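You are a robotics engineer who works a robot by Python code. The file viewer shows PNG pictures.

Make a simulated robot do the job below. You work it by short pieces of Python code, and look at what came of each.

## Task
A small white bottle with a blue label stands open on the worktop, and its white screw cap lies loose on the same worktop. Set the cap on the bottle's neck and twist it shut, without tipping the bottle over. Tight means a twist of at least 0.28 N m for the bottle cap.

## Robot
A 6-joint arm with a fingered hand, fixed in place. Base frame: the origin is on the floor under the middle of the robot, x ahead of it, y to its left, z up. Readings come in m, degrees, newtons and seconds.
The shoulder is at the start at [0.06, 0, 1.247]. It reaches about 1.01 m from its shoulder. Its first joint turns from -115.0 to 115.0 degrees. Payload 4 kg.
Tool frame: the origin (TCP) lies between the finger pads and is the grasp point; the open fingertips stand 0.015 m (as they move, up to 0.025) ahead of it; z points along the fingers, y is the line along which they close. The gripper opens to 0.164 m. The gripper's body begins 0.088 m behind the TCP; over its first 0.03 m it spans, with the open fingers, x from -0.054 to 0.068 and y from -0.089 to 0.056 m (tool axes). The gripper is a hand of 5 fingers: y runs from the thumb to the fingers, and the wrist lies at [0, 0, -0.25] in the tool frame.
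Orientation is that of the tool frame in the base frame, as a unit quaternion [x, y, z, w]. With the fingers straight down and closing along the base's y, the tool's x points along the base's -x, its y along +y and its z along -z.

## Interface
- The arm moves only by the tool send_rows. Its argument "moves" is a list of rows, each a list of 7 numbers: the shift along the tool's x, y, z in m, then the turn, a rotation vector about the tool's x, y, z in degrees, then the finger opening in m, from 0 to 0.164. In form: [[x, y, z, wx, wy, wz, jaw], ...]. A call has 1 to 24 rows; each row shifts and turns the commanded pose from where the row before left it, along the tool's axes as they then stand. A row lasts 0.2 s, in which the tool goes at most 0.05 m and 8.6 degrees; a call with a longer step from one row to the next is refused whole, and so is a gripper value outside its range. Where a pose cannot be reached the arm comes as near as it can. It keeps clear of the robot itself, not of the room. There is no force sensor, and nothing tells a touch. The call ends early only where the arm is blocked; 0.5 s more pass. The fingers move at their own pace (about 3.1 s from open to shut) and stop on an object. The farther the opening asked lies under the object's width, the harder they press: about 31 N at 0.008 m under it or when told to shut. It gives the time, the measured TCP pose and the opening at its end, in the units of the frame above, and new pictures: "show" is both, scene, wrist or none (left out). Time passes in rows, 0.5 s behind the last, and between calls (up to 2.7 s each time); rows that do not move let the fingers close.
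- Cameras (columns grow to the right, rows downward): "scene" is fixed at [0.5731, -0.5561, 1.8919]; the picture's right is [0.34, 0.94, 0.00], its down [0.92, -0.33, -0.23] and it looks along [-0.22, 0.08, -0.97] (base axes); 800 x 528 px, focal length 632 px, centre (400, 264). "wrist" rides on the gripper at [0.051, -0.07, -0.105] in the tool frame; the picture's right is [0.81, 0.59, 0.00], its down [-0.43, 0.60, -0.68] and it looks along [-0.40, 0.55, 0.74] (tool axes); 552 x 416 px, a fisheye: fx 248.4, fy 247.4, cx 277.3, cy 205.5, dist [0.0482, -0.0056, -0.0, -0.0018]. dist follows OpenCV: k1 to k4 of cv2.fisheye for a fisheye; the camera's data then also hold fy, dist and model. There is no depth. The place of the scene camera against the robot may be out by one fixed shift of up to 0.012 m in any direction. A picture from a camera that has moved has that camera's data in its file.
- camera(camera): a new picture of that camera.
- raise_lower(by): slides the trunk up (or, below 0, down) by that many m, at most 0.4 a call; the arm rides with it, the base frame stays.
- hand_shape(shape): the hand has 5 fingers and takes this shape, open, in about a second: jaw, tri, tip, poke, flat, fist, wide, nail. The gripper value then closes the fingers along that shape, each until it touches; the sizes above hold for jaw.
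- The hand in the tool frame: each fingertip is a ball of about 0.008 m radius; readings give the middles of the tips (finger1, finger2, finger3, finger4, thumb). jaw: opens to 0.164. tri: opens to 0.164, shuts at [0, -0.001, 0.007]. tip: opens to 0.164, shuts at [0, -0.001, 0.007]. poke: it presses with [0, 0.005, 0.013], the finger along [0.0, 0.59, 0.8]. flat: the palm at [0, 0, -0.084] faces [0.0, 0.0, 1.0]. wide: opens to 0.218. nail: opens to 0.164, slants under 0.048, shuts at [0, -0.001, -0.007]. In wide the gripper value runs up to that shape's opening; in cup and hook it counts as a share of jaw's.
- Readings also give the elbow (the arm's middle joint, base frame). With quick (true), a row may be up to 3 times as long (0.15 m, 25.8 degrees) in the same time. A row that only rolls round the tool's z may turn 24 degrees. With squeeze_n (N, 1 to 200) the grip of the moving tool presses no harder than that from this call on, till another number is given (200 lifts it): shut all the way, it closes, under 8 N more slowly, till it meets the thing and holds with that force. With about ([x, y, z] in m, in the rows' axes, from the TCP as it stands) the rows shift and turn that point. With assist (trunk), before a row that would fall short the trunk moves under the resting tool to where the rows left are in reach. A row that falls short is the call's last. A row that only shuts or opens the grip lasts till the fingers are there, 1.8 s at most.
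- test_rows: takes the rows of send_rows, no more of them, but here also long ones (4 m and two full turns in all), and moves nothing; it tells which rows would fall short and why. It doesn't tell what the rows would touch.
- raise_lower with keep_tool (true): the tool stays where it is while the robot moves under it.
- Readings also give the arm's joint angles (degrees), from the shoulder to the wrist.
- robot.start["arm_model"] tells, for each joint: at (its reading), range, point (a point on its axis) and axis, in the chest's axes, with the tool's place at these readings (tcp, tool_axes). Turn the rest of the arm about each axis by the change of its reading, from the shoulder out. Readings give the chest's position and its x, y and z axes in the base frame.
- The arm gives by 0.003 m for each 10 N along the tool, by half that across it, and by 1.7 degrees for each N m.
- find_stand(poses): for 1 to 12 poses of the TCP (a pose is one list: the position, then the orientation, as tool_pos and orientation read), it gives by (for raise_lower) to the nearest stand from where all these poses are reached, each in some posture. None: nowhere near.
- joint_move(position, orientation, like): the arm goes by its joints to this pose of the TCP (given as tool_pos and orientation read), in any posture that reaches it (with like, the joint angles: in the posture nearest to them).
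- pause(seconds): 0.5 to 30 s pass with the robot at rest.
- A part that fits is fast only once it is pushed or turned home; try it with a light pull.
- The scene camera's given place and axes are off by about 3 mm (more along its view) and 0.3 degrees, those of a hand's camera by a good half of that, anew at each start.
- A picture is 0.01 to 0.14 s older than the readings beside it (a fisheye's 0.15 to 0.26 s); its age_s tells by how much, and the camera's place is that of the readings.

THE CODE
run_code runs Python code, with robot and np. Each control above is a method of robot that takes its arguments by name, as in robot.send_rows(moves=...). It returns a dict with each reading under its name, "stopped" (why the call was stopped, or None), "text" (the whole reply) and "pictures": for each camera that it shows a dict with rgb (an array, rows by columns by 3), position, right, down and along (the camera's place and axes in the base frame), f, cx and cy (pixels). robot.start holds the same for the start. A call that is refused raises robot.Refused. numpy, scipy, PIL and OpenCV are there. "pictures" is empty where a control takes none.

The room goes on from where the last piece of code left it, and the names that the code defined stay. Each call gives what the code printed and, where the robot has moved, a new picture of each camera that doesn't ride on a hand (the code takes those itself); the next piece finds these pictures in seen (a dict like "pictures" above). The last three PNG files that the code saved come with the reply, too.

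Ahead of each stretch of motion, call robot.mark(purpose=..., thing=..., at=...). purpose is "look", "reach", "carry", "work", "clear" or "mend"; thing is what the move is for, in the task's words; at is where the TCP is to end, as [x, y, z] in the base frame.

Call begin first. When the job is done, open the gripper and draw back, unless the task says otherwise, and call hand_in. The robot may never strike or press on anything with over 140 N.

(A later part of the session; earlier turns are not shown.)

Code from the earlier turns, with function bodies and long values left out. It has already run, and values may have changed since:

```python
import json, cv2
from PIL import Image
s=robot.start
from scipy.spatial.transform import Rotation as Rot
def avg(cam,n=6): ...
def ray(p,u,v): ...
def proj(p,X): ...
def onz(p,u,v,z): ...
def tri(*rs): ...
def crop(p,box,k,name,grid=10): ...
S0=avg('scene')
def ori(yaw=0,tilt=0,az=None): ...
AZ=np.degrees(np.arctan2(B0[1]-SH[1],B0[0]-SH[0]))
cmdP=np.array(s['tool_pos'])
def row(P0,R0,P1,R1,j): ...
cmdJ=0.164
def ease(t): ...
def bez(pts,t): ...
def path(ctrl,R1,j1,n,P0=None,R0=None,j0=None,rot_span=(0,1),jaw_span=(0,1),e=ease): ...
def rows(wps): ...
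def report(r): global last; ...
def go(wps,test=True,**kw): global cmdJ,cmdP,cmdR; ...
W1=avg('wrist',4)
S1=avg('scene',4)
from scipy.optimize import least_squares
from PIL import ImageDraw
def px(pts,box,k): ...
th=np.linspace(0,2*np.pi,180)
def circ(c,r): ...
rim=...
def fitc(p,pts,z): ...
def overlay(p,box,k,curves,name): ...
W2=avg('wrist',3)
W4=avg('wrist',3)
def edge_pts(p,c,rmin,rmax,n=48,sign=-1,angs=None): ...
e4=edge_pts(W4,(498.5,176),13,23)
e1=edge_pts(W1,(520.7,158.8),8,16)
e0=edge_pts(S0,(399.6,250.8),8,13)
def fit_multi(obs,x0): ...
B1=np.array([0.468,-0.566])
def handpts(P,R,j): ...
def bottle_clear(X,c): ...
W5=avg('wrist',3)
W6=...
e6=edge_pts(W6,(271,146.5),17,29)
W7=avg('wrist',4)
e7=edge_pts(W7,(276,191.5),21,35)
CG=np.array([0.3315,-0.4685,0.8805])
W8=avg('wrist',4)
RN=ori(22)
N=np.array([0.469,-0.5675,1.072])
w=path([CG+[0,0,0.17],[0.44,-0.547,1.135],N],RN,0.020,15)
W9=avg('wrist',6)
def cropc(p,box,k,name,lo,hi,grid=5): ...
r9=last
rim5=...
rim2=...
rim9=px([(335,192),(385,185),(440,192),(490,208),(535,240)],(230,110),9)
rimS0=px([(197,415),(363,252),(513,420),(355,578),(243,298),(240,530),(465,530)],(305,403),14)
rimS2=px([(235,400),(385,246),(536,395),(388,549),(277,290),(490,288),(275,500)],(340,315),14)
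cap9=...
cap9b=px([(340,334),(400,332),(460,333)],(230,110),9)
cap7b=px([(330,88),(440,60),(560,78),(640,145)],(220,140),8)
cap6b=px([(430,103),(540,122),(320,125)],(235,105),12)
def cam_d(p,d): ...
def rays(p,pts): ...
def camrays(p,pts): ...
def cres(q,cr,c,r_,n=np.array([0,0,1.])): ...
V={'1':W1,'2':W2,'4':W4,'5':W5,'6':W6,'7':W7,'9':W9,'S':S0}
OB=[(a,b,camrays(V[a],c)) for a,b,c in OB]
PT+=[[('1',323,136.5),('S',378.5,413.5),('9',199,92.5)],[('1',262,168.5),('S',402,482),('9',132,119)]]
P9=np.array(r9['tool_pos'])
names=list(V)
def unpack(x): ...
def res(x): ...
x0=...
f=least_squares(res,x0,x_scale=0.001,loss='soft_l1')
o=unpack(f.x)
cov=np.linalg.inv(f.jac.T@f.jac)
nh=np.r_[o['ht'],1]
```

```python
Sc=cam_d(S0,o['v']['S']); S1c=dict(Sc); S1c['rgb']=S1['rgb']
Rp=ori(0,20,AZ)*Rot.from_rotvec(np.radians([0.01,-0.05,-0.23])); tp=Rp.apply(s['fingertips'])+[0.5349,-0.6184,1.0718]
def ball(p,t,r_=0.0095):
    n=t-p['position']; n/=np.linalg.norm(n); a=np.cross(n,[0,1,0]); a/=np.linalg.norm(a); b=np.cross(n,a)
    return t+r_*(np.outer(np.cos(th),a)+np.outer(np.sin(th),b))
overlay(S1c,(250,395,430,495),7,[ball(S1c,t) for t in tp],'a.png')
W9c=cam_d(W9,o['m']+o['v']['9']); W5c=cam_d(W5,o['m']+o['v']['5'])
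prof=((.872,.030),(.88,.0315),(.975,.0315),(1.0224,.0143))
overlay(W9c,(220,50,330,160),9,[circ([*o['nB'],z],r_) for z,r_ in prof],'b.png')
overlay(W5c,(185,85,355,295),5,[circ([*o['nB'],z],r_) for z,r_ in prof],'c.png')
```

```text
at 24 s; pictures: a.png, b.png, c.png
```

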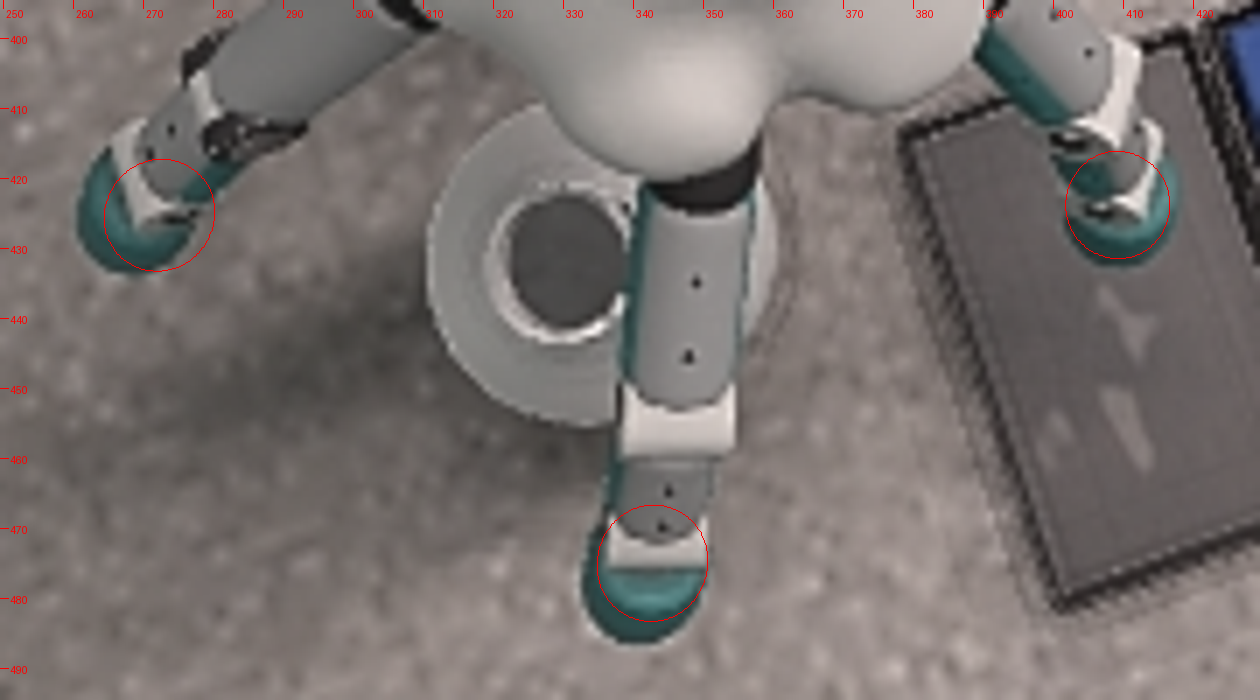

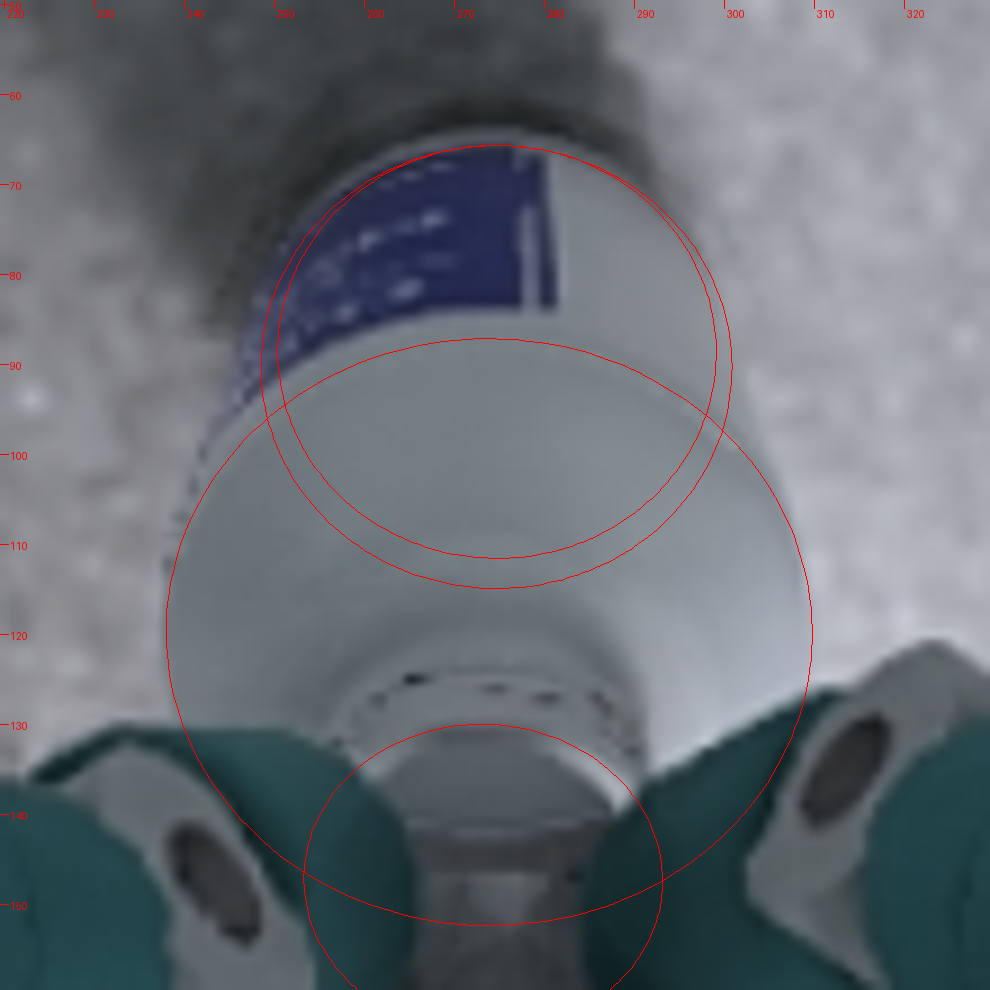

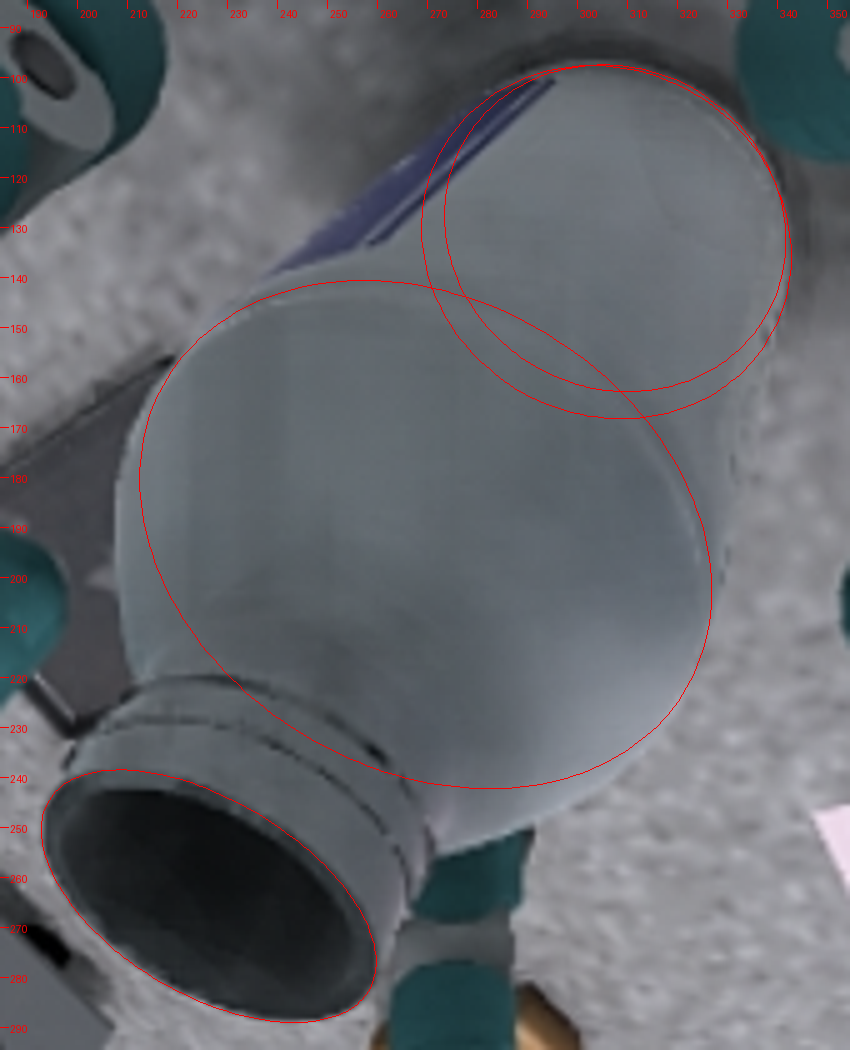

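```python
NX=N[:2]+[0.0014,0.0025]
T=np.r_[NX,1.029]
robot.mark(purpose='carry',thing='cap',at=[float(x) for x in T])
w=[(np.r_[N[:2]+(NX-N[:2])*a,z],RN,0.020) for a,z in ((.4,1.067),(.85,1.057),(1,1.048),(1,1.042),(1,1.037),(1,1.033),(1,1.029))]
r=go(w)
W10=avg('wrist',4); crop(W10,(170,50,380,260),5,'a.png')
W10c=cam_d(W10,o['m'])
overlay(W10c,(215,55,335,225),6,[circ([*o['nB'],z],r_) for z,r_ in prof],'b.png')
```

```text
t 25.9 stopped None pos [0.4699, -0.5639, 1.0294] err [-0.0005  0.0011  0.0004] rot err [ 0.    0.   -0.01] gap 0.0323
 joints [54.1, 55.1, 0.0, 59.7, 0.0, 64.9, -166.1] chest [0.0025, -0.0018, 1.2472]
 tips [[0.0197, -0.0063, 0.0048], [0.012, 0.0173, 0.0058], [-0.0131, 0.018, 0.0065], [-0.021, -0.0074, 0.0057], [-0.0002, -0.0227, 0.0055]]
at 26 s; pictures: scene, a.png, b.png
```

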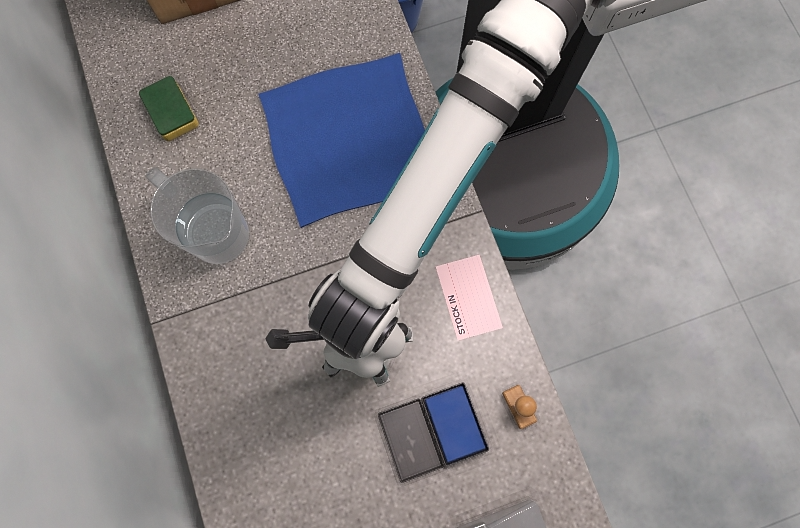

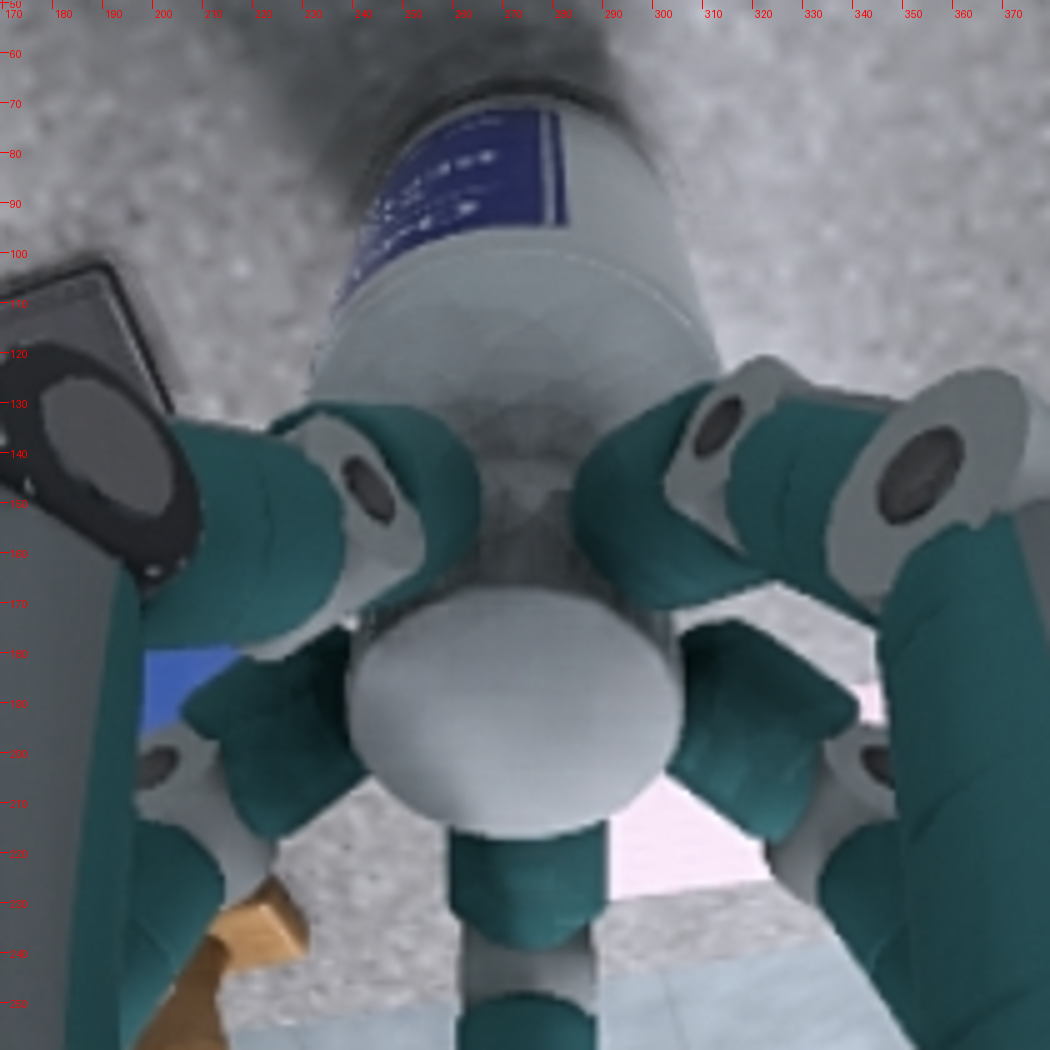

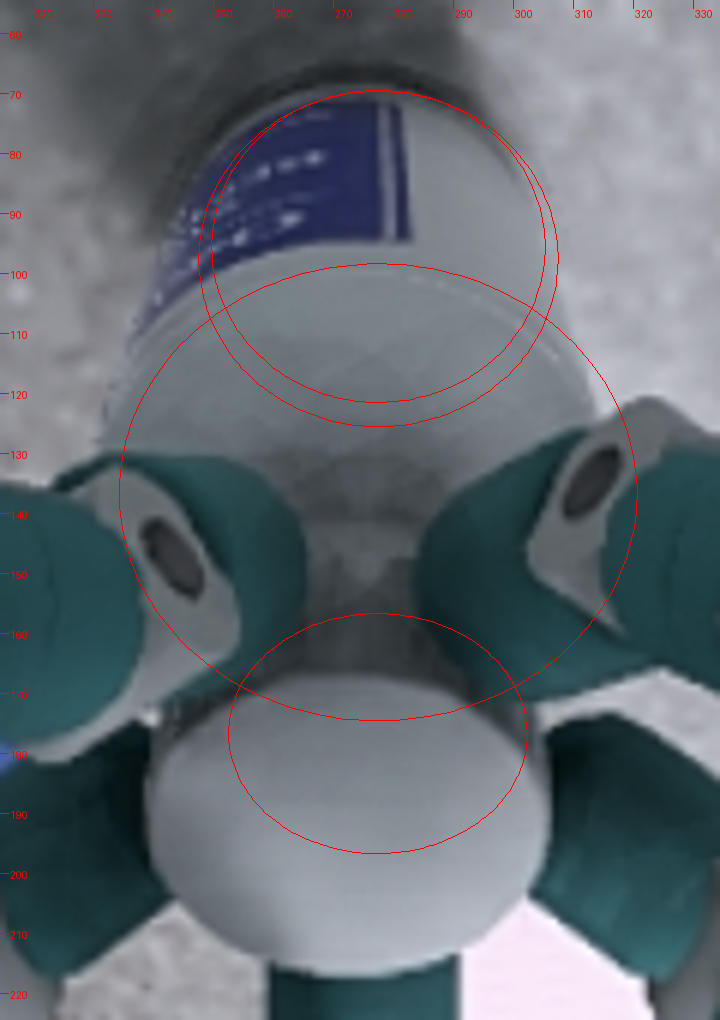

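```python
T=np.r_[NX,1.0205]
robot.mark(purpose='carry',thing='cap',at=[float(x) for x in T])
r=go([(np.r_[NX,z],RN,0.020) for z in (1.026,1.023,1.0205)])
W11=avg('wrist',4); cropc(W11,(215,55,335,225),6,'a.png',20,180); cropc(W10,(215,55,335,225),6,'b.png',20,180)
```

```text
t 26.6 stopped None pos [0.4699, -0.565, 1.0276] err [-0.0005  0.      0.0071] rot err [ 0.27 -0.18 -0.01] gap 0.0323
 joints [54.2, 55.6, 0.0, 59.4, 0.1, 64.6, -166.2] chest [0.0006, -0.0004, 1.2469]
 tips [[0.0197, -0.0063, 0.0048], [0.0121, 0.0172, 0.0048], [-0.0131, 0.018, 0.0065], [-0.021, -0.0074, 0.0057], [-0.0002, -0.0227, 0.0055]]
at 27 s; pictures: scene, a.png, b.png
```

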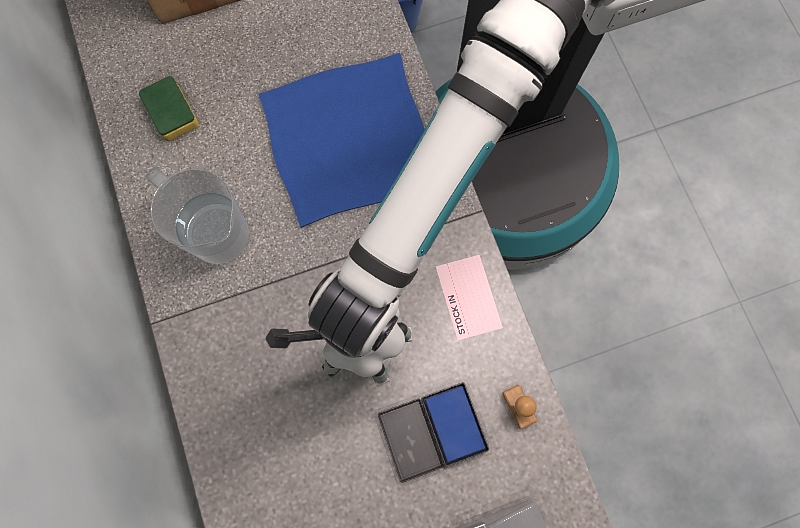

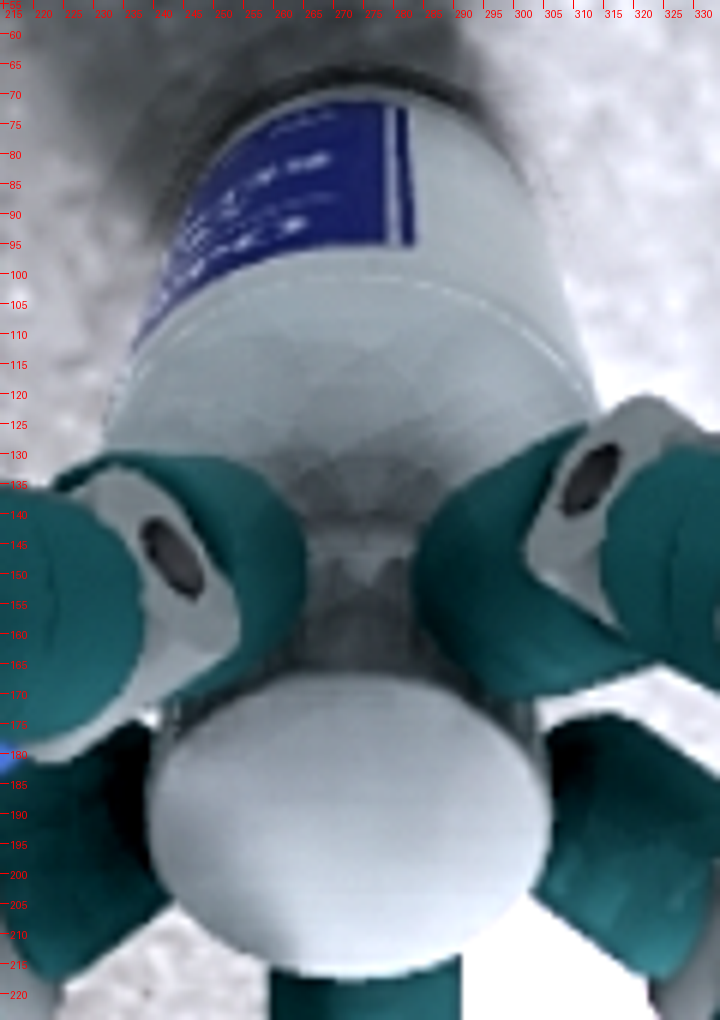

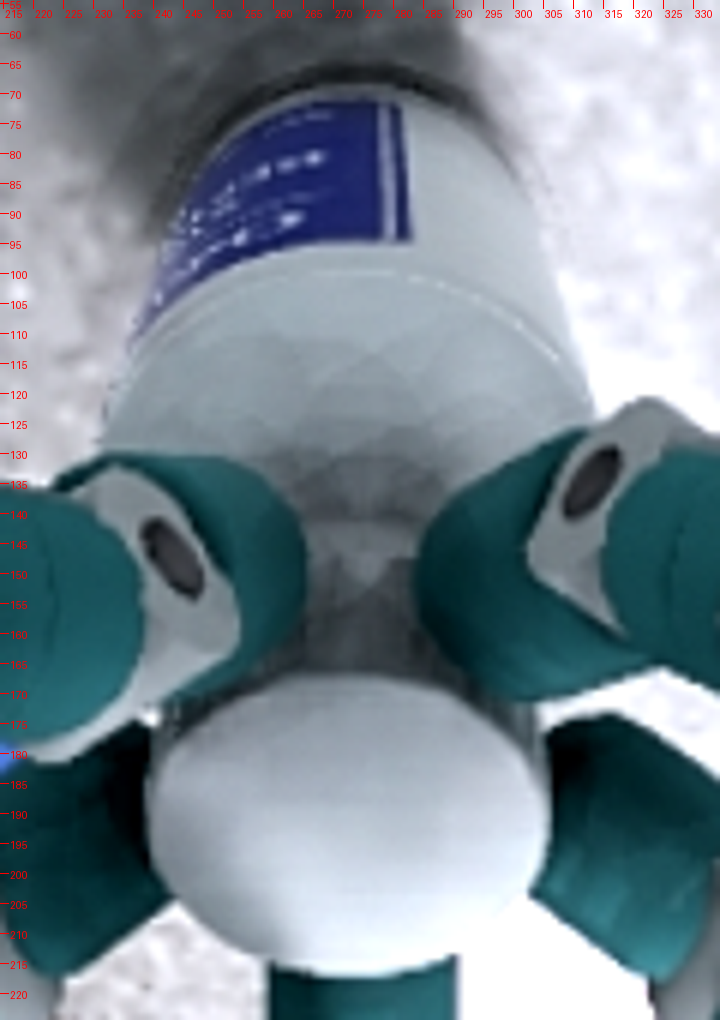

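```python
yaw=22.0
def twist(deg,n,dz=0.0,**kw):
    global yaw
    w=[]; P0=cmdP.copy()
    for i in range(1,n+1):
        w.append((P0+[0,0,dz*i/n],ori(yaw-deg*i/n),cmdJ))
    r=go(w,**kw)
    if r is not None: yaw-=deg
    return r
def unwrap(p,c,zs=(0.885,0.972),r_=0.0318):
    from scipy.ndimage import map_coordinates
    az=np.radians(np.arange(0,360,0.5)); z=np.arange(zs[1],zs[0],-0.0006)
    A,Z=np.meshgrid(az,z); X=np.stack([c[0]+r_*np.cos(A),c[1]+r_*np.sin(A),Z],-1)
    uv=proj(p,X); vis=((p['position']-X)[...,0]*np.cos(A)+(p['position']-X)[...,1]*np.sin(A))>0.002
    im=np.stack([map_coordinates(p['rgb'][...,k].astype(float),[uv[...,1],uv[...,0]],order=1) for k in range(3)],-1)*vis[...,None]
    return np.clip(im*1.4,0,255).astype(np.uint8)
hist=[]
def look(tag):
    Wn=avg('wrist',3); hist.append((tag,Wn))
    ims=[unwrap(cam_d(p,o['m']),NX+[-0.0005,0]) for t,p in hist[-6:]]
    im=Image.fromarray(np.vstack(ims)).resize((1440,sum(i.shape[0] for i in ims)),Image.BICUBIC); d=ImageDraw.Draw(im)
    for a in range(0,360,30): d.line([a*4,0,a*4,im.size[1]],fill='red'); d.text((a*4+2,2),str(a),fill='yellow')
    im.save('u.png'); crop(Wn,(120,30,430,290),3,'a.png',20); return Wn
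hist.append(('seat',W11)); hist.insert(0,('w5',W5))
robot.mark(purpose='work',thing='cap',at=[float(NX[0]),float(NX[1]),1.024])
r=twist(119,14,dz=-0.001)
_=look('119')
```

```text
t 29.8 stopped None pos [0.4702, -0.5658, 1.0255] err [-0.0002 -0.0008  0.006 ] rot err [ 0.14 -0.33 -0.19] gap 0.0321
 joints [54.0, 55.8, 0.0, 59.1, -0.4, 64.7, -47.2] chest [0.0009, -0.0005, 1.2467]
 tips [[0.0197, -0.0063, 0.0048], [0.0129, 0.0167, 0.0062], [-0.0131, 0.018, 0.0065], [-0.021, -0.0074, 0.0057], [-0.0002, -0.0227, 0.0055]]
at 30 s; pictures: scene, u.png, a.png
```

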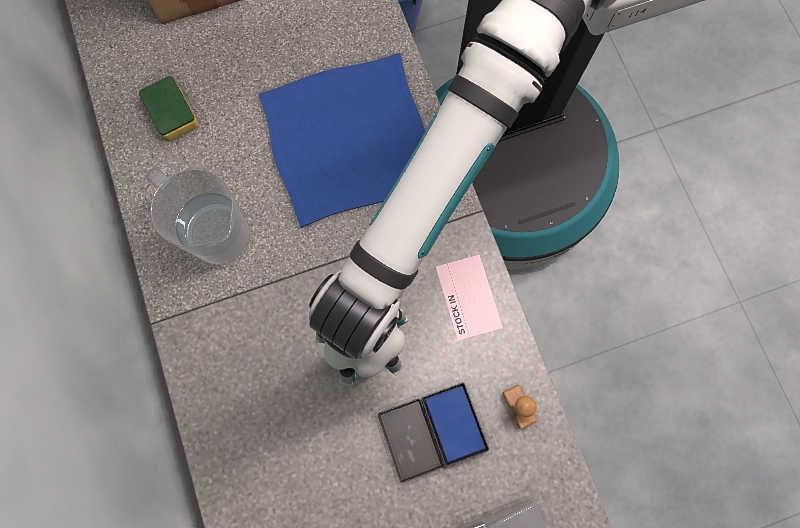

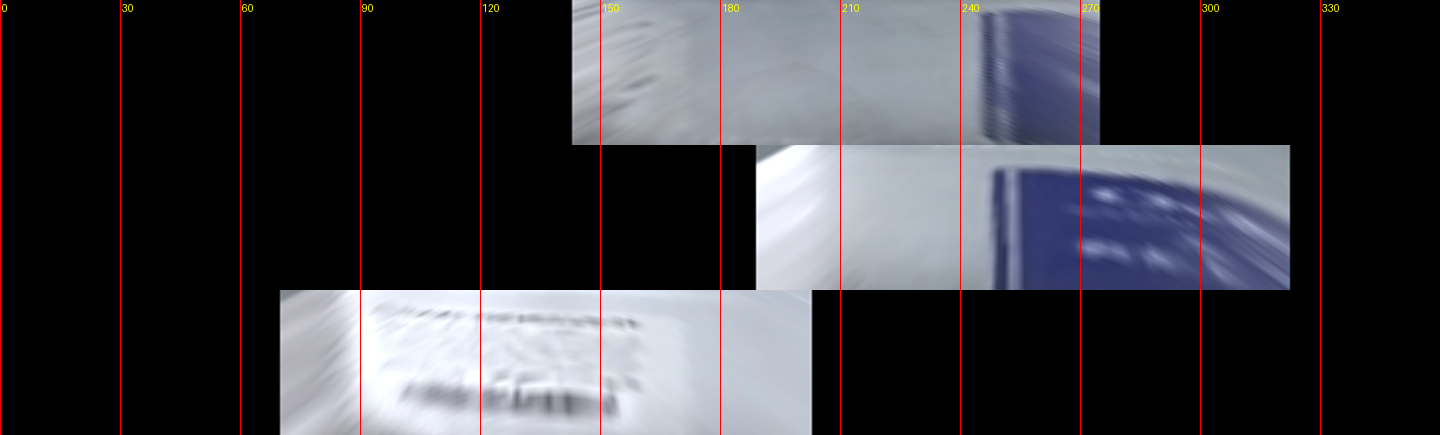

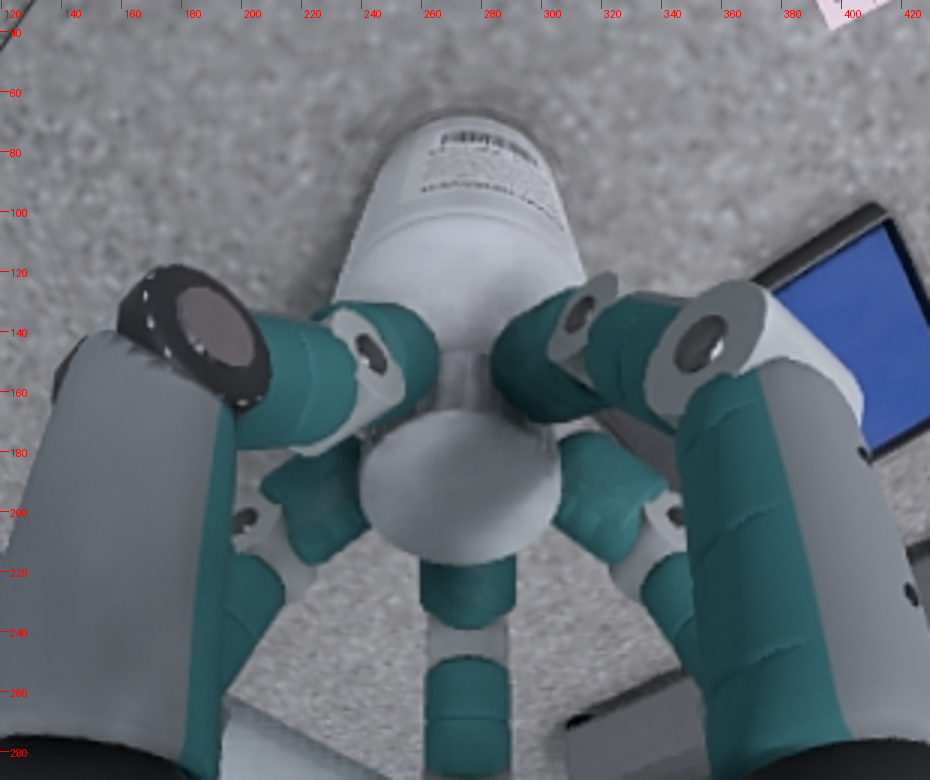

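```python
r=twist(127.5,15,dz=-0.0035)
_=look('246')
```

```text
t 33.4 stopped None pos [0.4688, -0.5665, 1.0252] err [-0.0016 -0.0015  0.0092] rot err [-0.17  0.19 -0.09] gap 0.0323
 joints [54.1, 56.0, 0.0, 59.1, -0.1, 64.6, 80.3] chest [0.0002, -0.0004, 1.2468]
 tips [[0.0197, -0.0063, 0.0048], [0.0123, 0.0171, 0.006], [-0.0131, 0.018, 0.0065], [-0.021, -0.0074, 0.0057], [-0.0007, -0.0219, 0.0052]]
at 33 s; pictures: scene, u.png, a.png
```

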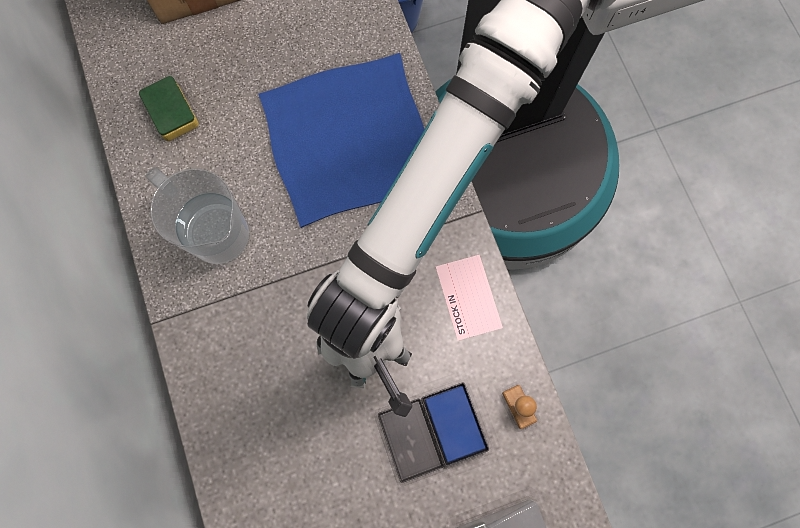

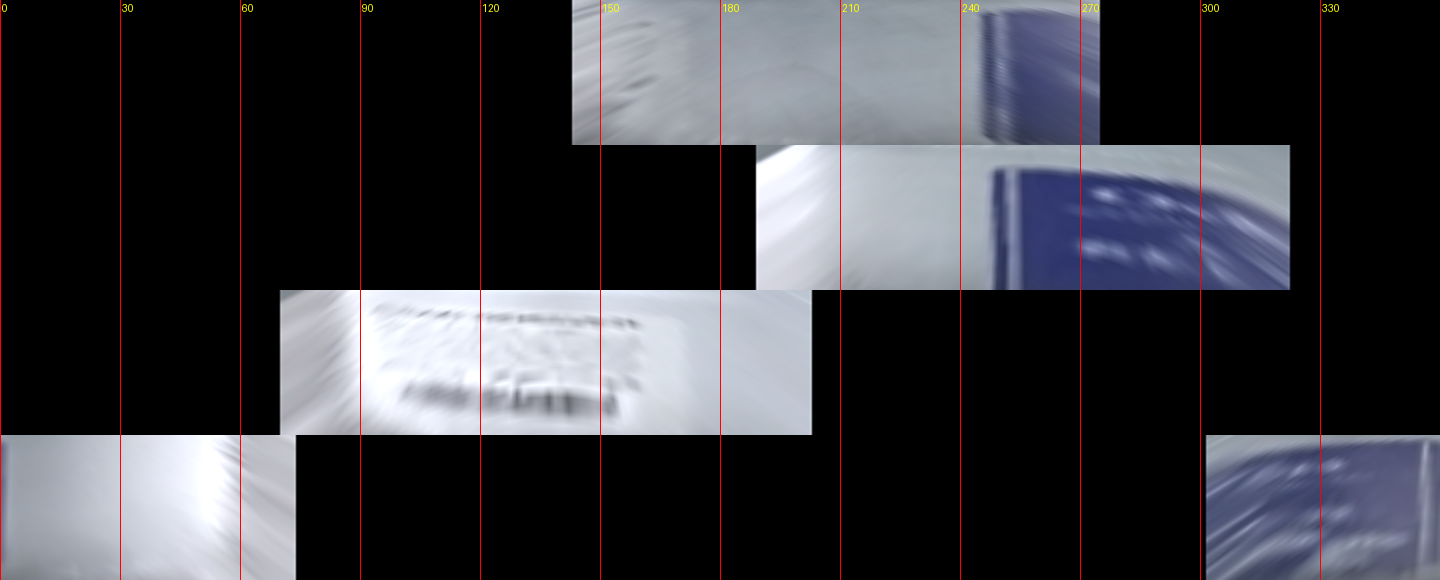

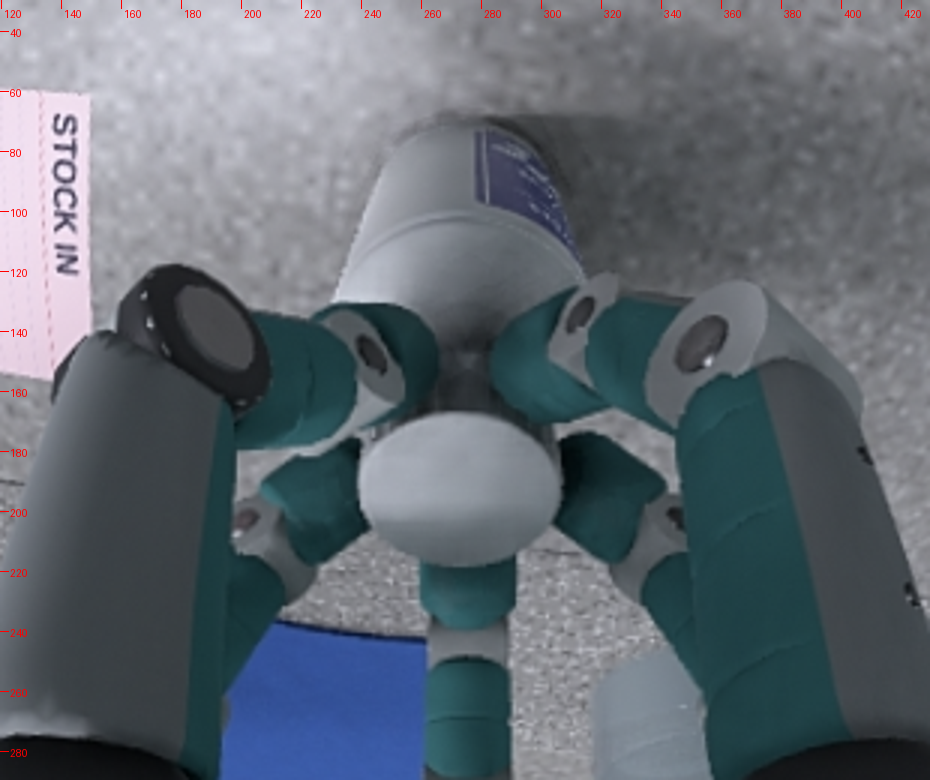

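```python
r=twist(85,10,dz=-0.0015)
_=look('331')
```

```text
t 35.9 stopped None pos [0.4688, -0.566, 1.0243] err [-0.0016 -0.001   0.0098] rot err [ 0.21  0.1  -0.07] gap 0.0325
 joints [54.1, 56.0, 0.0, 59.3, -0.1, 64.4, 165.5] chest [0.0003, -0.0001, 1.2467]
 tips [[0.0197, -0.0063, 0.0048], [0.0123, 0.0171, 0.006], [-0.0131, 0.018, 0.0065], [-0.021, -0.0074, 0.0057], [-0.0007, -0.0219, 0.0052]]
at 36 s; pictures: scene, u.png, a.png
```

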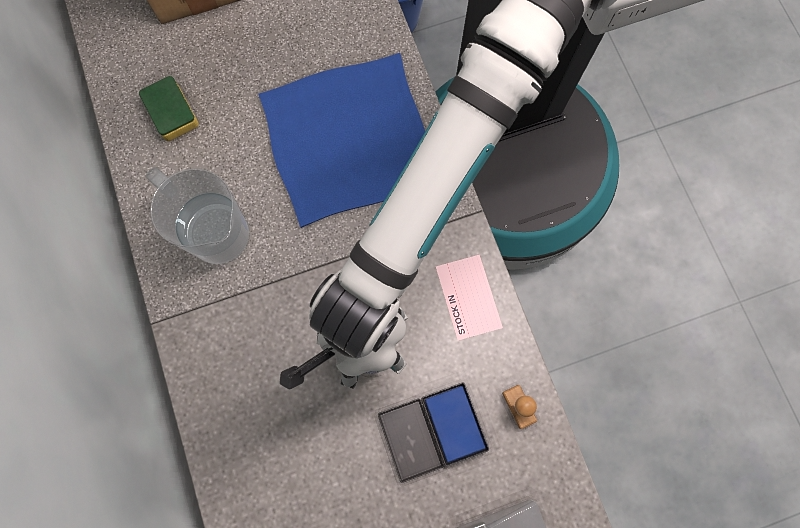

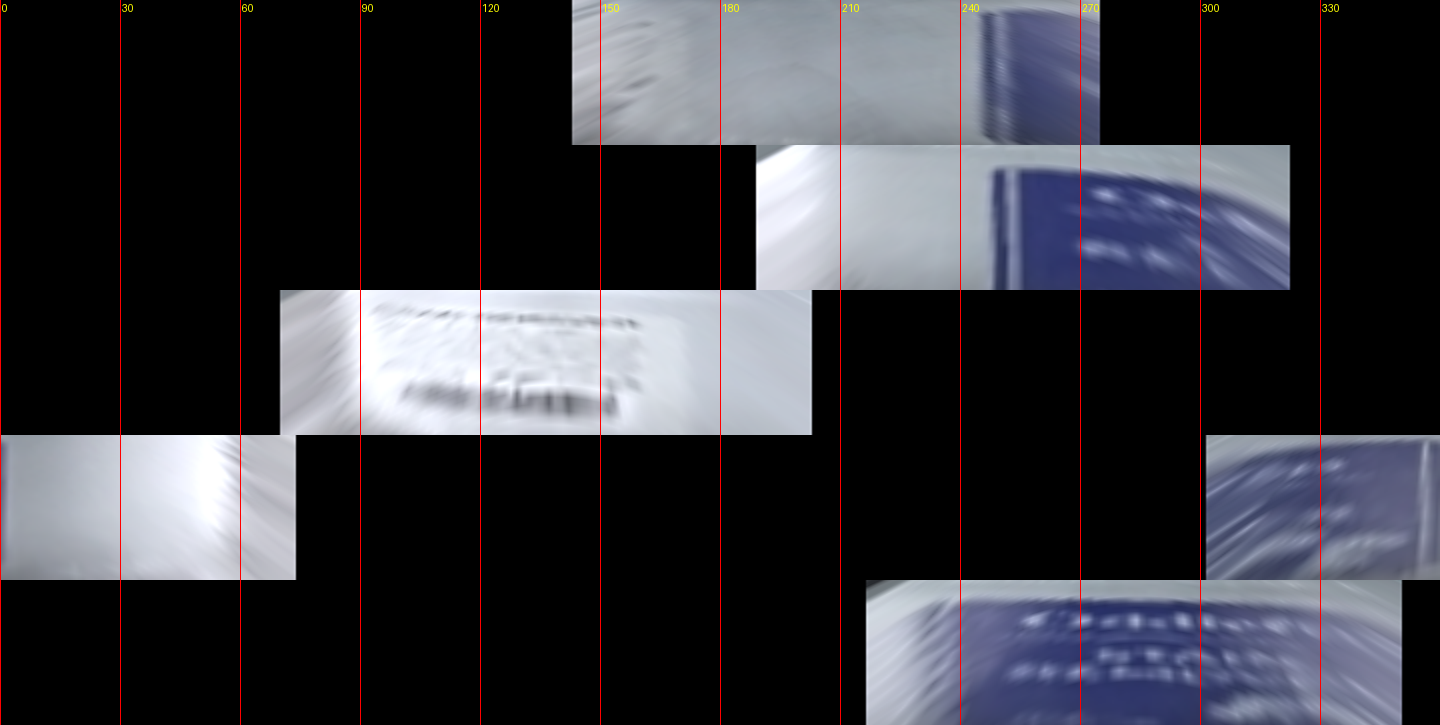

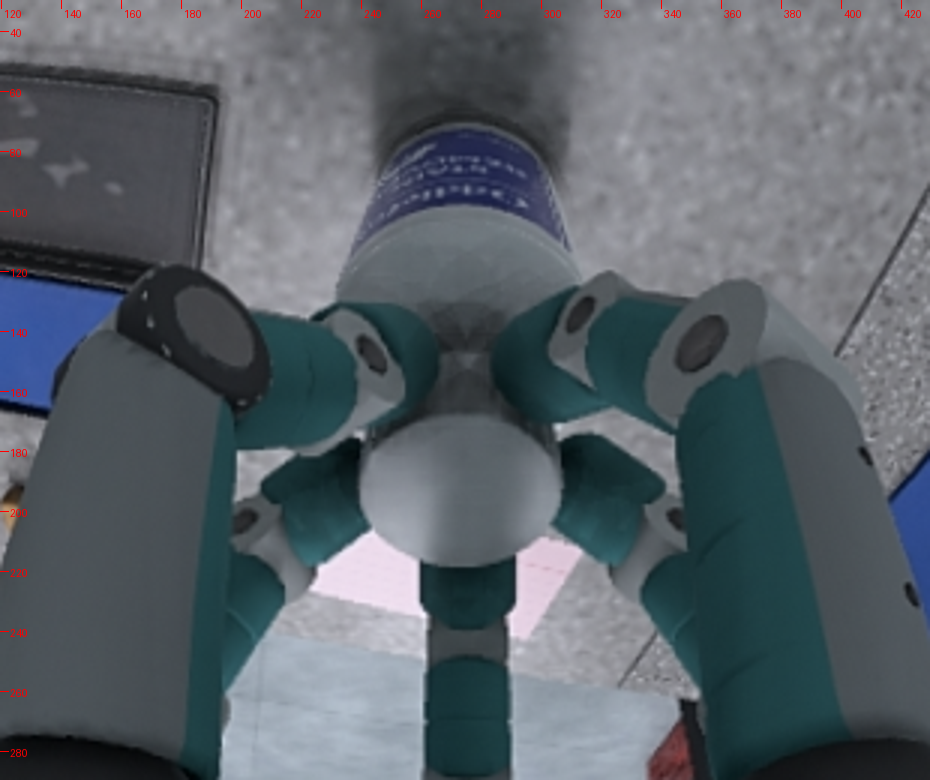

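```python
from scipy.ndimage import map_coordinates, gaussian_filter
ZT=0.868
def nominal(p,rd):
    # camera in tool frame from a reading
    Rm=Rot.from_quat(rd['orientation']); M=np.stack([p['right'],p['down'],p['along']],1)
    return Rm.inv().apply(p['position']-np.array(rd['tool_pos'])), Rm.inv().as_matrix()@M
W12=hist[-1][1]; r12=last
ct,cM=nominal(W12,r12); print(ct,cM)
def cam_at(P,R,rgb):
    q=dict(W12); q['rgb']=rgb; q['position']=np.array(P)+R.apply(ct); M=R.as_matrix()@cM; q['right'],q['down'],q['along']=M.T; return cam_d(q,o['m'])
def hp(p):
    g=p['rgb'].astype(float).mean(2); return (gaussian_filter(g,0.8)-gaussian_filter(g,5))/(gaussian_filter(g,8)+10)
mask=np.zeros((416,552),np.uint8)
cv2.fillPoly(mask,[np.array([(110,8),(440,8),(500,70),(520,150),(440,150),(400,110),(325,110),(315,55),(230,55),(222,110),(150,110),(110,150),(35,150),(50,70)])],1)
def register(pa,Pa,Ra,pb,Pb,Rb):
    ca=cam_at(Pa,Ra,pa['rgb']); ga,gb=hp(pa),hp(pb)
    vv,uu=np.nonzero(mask); sel=(uu%2==0)&(vv%2==0); uu,vv=uu[sel],vv[sel]
    key='_cr'
    if key not in globals(): globals()[key]=camrays(W12,list(zip(uu,vv)))
    d=globals()[key]@np.stack([ca['right'],ca['down'],ca['along']]); X=ca['position']+d*((ZT-ca['position'][2])/d[:,2])[:,None]
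    uv=proj(cam_at(Pb,Rb,None),X); ok=(uv[:,0]>2)&(uv[:,0]<549)&(uv[:,1]>2)&(uv[:,1]<413)
    ok[ok]=mask[uv[ok,1].round().astype(int),uv[ok,0].round().astype(int)]>0
    ok&=~((X[:,0]>0.555)&(X[:,1]>-0.595))&(X[:,0]<0.72)&(X[:,1]<-0.33)
    X=X[ok]; va=ga[vv[ok],uu[ok]]
    def rs(x,gb_,va_):
        uv=proj(cam_at(np.array(Pb)+x[:3]*1e-3,Rot.from_rotvec(np.radians(x[3:]))*Rb,None),X)
        return np.r_[(map_coordinates(gb_,[uv[:,1],uv[:,0]],order=1,mode='nearest')-va_)/0.02,x[:3]/3,x[3:]/1]
    x=np.zeros(6)
    for sg in (2,1,0):
        ga_=gaussian_filter(ga,sg) if sg else ga; gb_=gaussian_filter(gb,sg) if sg else gb
        x=least_squares(rs,x,args=(gb_,ga_[vv[ok],uu[ok]]),loss='soft_l1',diff_step=None,x_scale=[1,1,1,.2,.2,.2]).x
    rr=rs(x,gb,va)[:-6]*0.02+va
    return x.round(3),len(X),np.corrcoef(rr,va)[0,1].round(2)
P11=np.r_[NX,1.0276]; P12=np.r_[NX,1.0243]
print('331 vs seat (mm, deg; +z rot = lag)',register(W11,P11,ori(22),W12,P12,ori(yaw)))
print('seat vs before',register(W10,np.r_[NX,1.0294],ori(22),W11,P11,ori(22)))
print('hover vs before',register(W10,np.r_[NX,1.0294],ori(22),W9,N,ori(22)))
Wn=avg('wrist',2); print('now vs 331',register(W12,P12,ori(yaw),Wn,P12,ori(yaw)))
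```

```text
[ 0.05   -0.0705 -0.1039] [[ 0.8083 -0.4336 -0.3982]
 [ 0.5887  0.5955  0.5466]
 [ 0.0001 -0.6763  0.7366]]
331 vs seat (mm, deg; +z rot = lag) (array([-1.091,  0.4  , -1.599, -0.307,  0.195,  0.637]), 4793, np.float64(0.95))
seat vs before (array([-0.473, -0.437, -0.236, -0.093, -0.249, -0.031]), 10256, np.float64(0.99))
hover vs before (array([-0.432, -0.397,  0.095,  0.396,  0.194,  0.003]), 10225, np.float64(0.98))
now vs 331 (array([ 0.011, -0.004,  0.004,  0.001,  0.002, -0.   ]), 8215, np.float64(1.0))
at 36 s; pictures: none, as the robot has not moved
```

```python
H_=dict(hist)
st={'seat':(W11,P11,ori(22)),'119':(H_['119'],np.r_[NX,1.026],ori(22-119)),'246':(H_['246'],np.r_[NX,1.025],ori(22-246.5)),'331':(W12,P12,ori(yaw))}
for a,b in (('seat','119'),('119','seat'),('119','246'),('246','119'),('246','331'),('331','246'),('seat','246'),('246','seat'),('seat','331'),('331','seat'),('119','331')):
    try: print(a,b,register(*st[a],*st[b]))
    except Exception as e: print(a,b,e)
crop(W12,(0,0,552,416),2,'a.png',50); crop(H_['246'],(0,0,552,416),2,'b.png',50)
```

```text
seat 119 (array([ 2.681, -3.386, -0.434, -0.021, -0.013,  1.801]), 2660, np.float64(0.97))
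119 seat (array([-2.728,  3.117,  0.747,  0.043, -0.073, -1.826]), 2685, np.float64(0.97))
119 246 (array([-6.598, -0.022, -1.594,  0.213, -0.636, -2.024]), 2889, np.float64(0.97))
246 119 (array([ 1.758,  2.127,  2.215, -0.79 , -0.654,  1.663]), 2875, np.float64(0.97))
246 331 (array([-0.514,  2.178, -0.87 ,  0.06 , -0.158,  0.351]), 1654, np.float64(0.89))
331 246 (array([ 0.646, -0.147,  0.075, -0.695,  0.142, -0.382]), 1728, np.float64(0.88))
seat 246 (array([-0.525, -2.244, -1.779, -0.38 ,  0.464,  0.245]), 2391, np.float64(0.92))
246 seat (array([ 1.023,  3.545,  0.865, -0.272, -0.128, -0.353]), 2417, np.float64(0.91))
seat 331 (array([-1.091,  0.4  , -1.599, -0.307,  0.195,  0.637]), 4793, np.float64(0.95))
331 seat (array([ 0.921, -0.786,  1.61 ,  0.437, -0.181, -0.633]), 4789, np.float64(0.95))
119 331 (array([-3.653,  2.823, -1.27 ,  0.086,  0.26 , -1.147]), 3168, np.float64(0.98))
at 36 s; pictures: a.png, b.png
```

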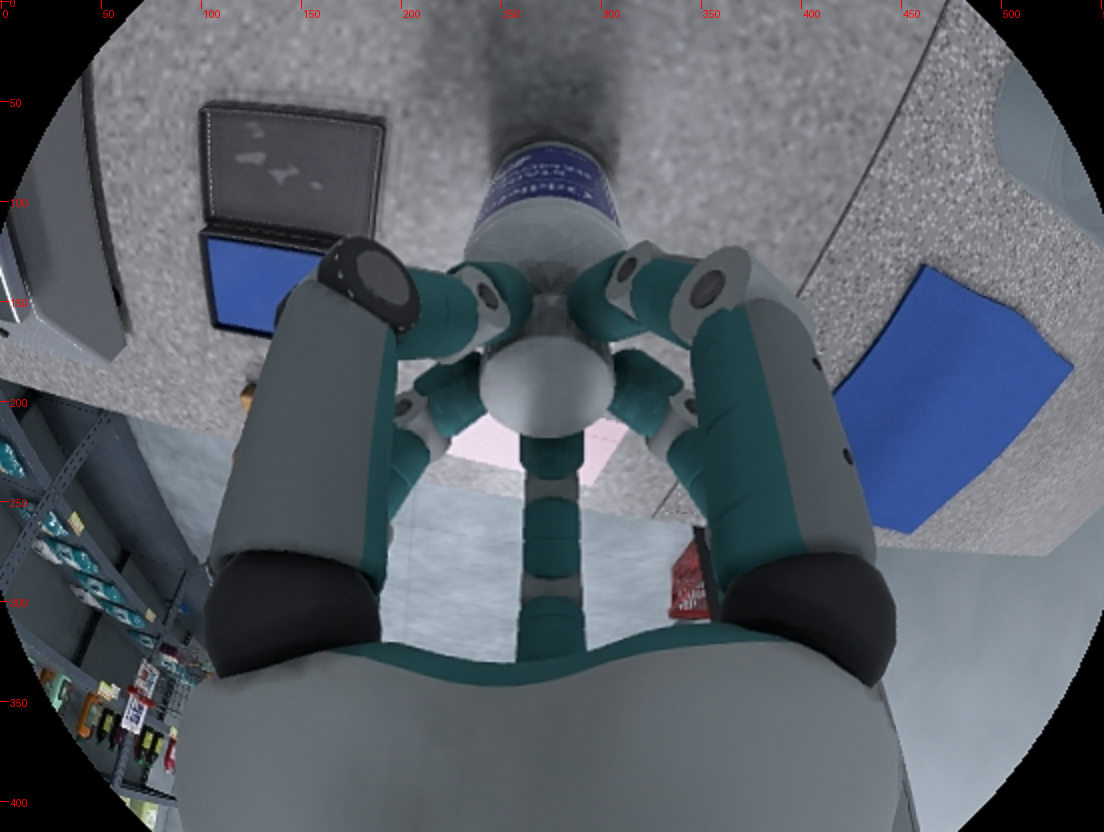

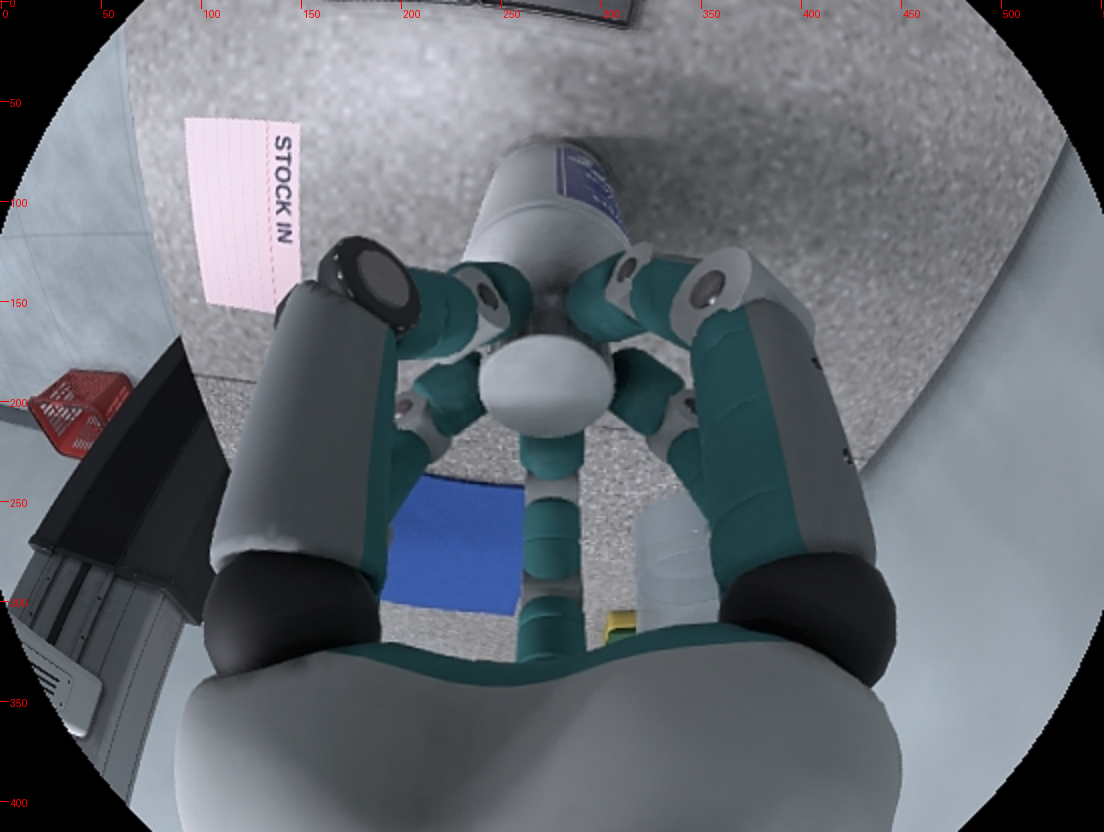

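```python
P0=cmdP.copy()
w=[(P0+[0,0,-0.0025],ori(yaw),cmdJ),(P0+[0,0,-0.0045],ori(yaw),cmdJ),(P0+[0,0,-0.0045],ori(yaw-2.5),cmdJ),(P0+[0,0,-0.0045],ori(yaw-5),cmdJ)]
robot.mark(purpose='work',thing='cap',at=[float(NX[0]),float(NX[1]),1.024])
r=go(w,squeeze_n=200)
if r is not None: yaw-=5
W13=look('336'); P13=np.r_[NX,1.0243]
print(register(W12,P12,ori(yaw+5),W13,P13,ori(yaw)))
a=cropc(W12,(225,60,325,225),6,None,20,180); b=cropc(W13,(225,60,325,225),6,None,20,180)
im=Image.new('RGB',(1200,990)); im.paste(a,(0,0)); im.paste(b,(600,0)); im.save('a.png')
```

```text
t 37.0 stopped None pos [0.4695, -0.5654, 1.0234] err [-0.0009 -0.0004  0.0134] rot err [ 0.56 -0.14 -0.15] gap 0.0323
 joints [54.2, 56.1, 0.0, 59.3, 0.3, 64.1, 170.0] chest [0.0006, 0.001, 1.2461]
 tips [[0.0197, -0.0063, 0.0048], [0.0134, 0.0173, 0.0049], [-0.0121, 0.0176, 0.006], [-0.021, -0.0074, 0.0057], [-0.0007, -0.0219, 0.0052]]
(array([ 0.469, -0.268, -0.571,  0.139, -0.218,  1.497]), 7420, np.float64(0.99))
at 37 s; pictures: scene, u.png, a.png
```

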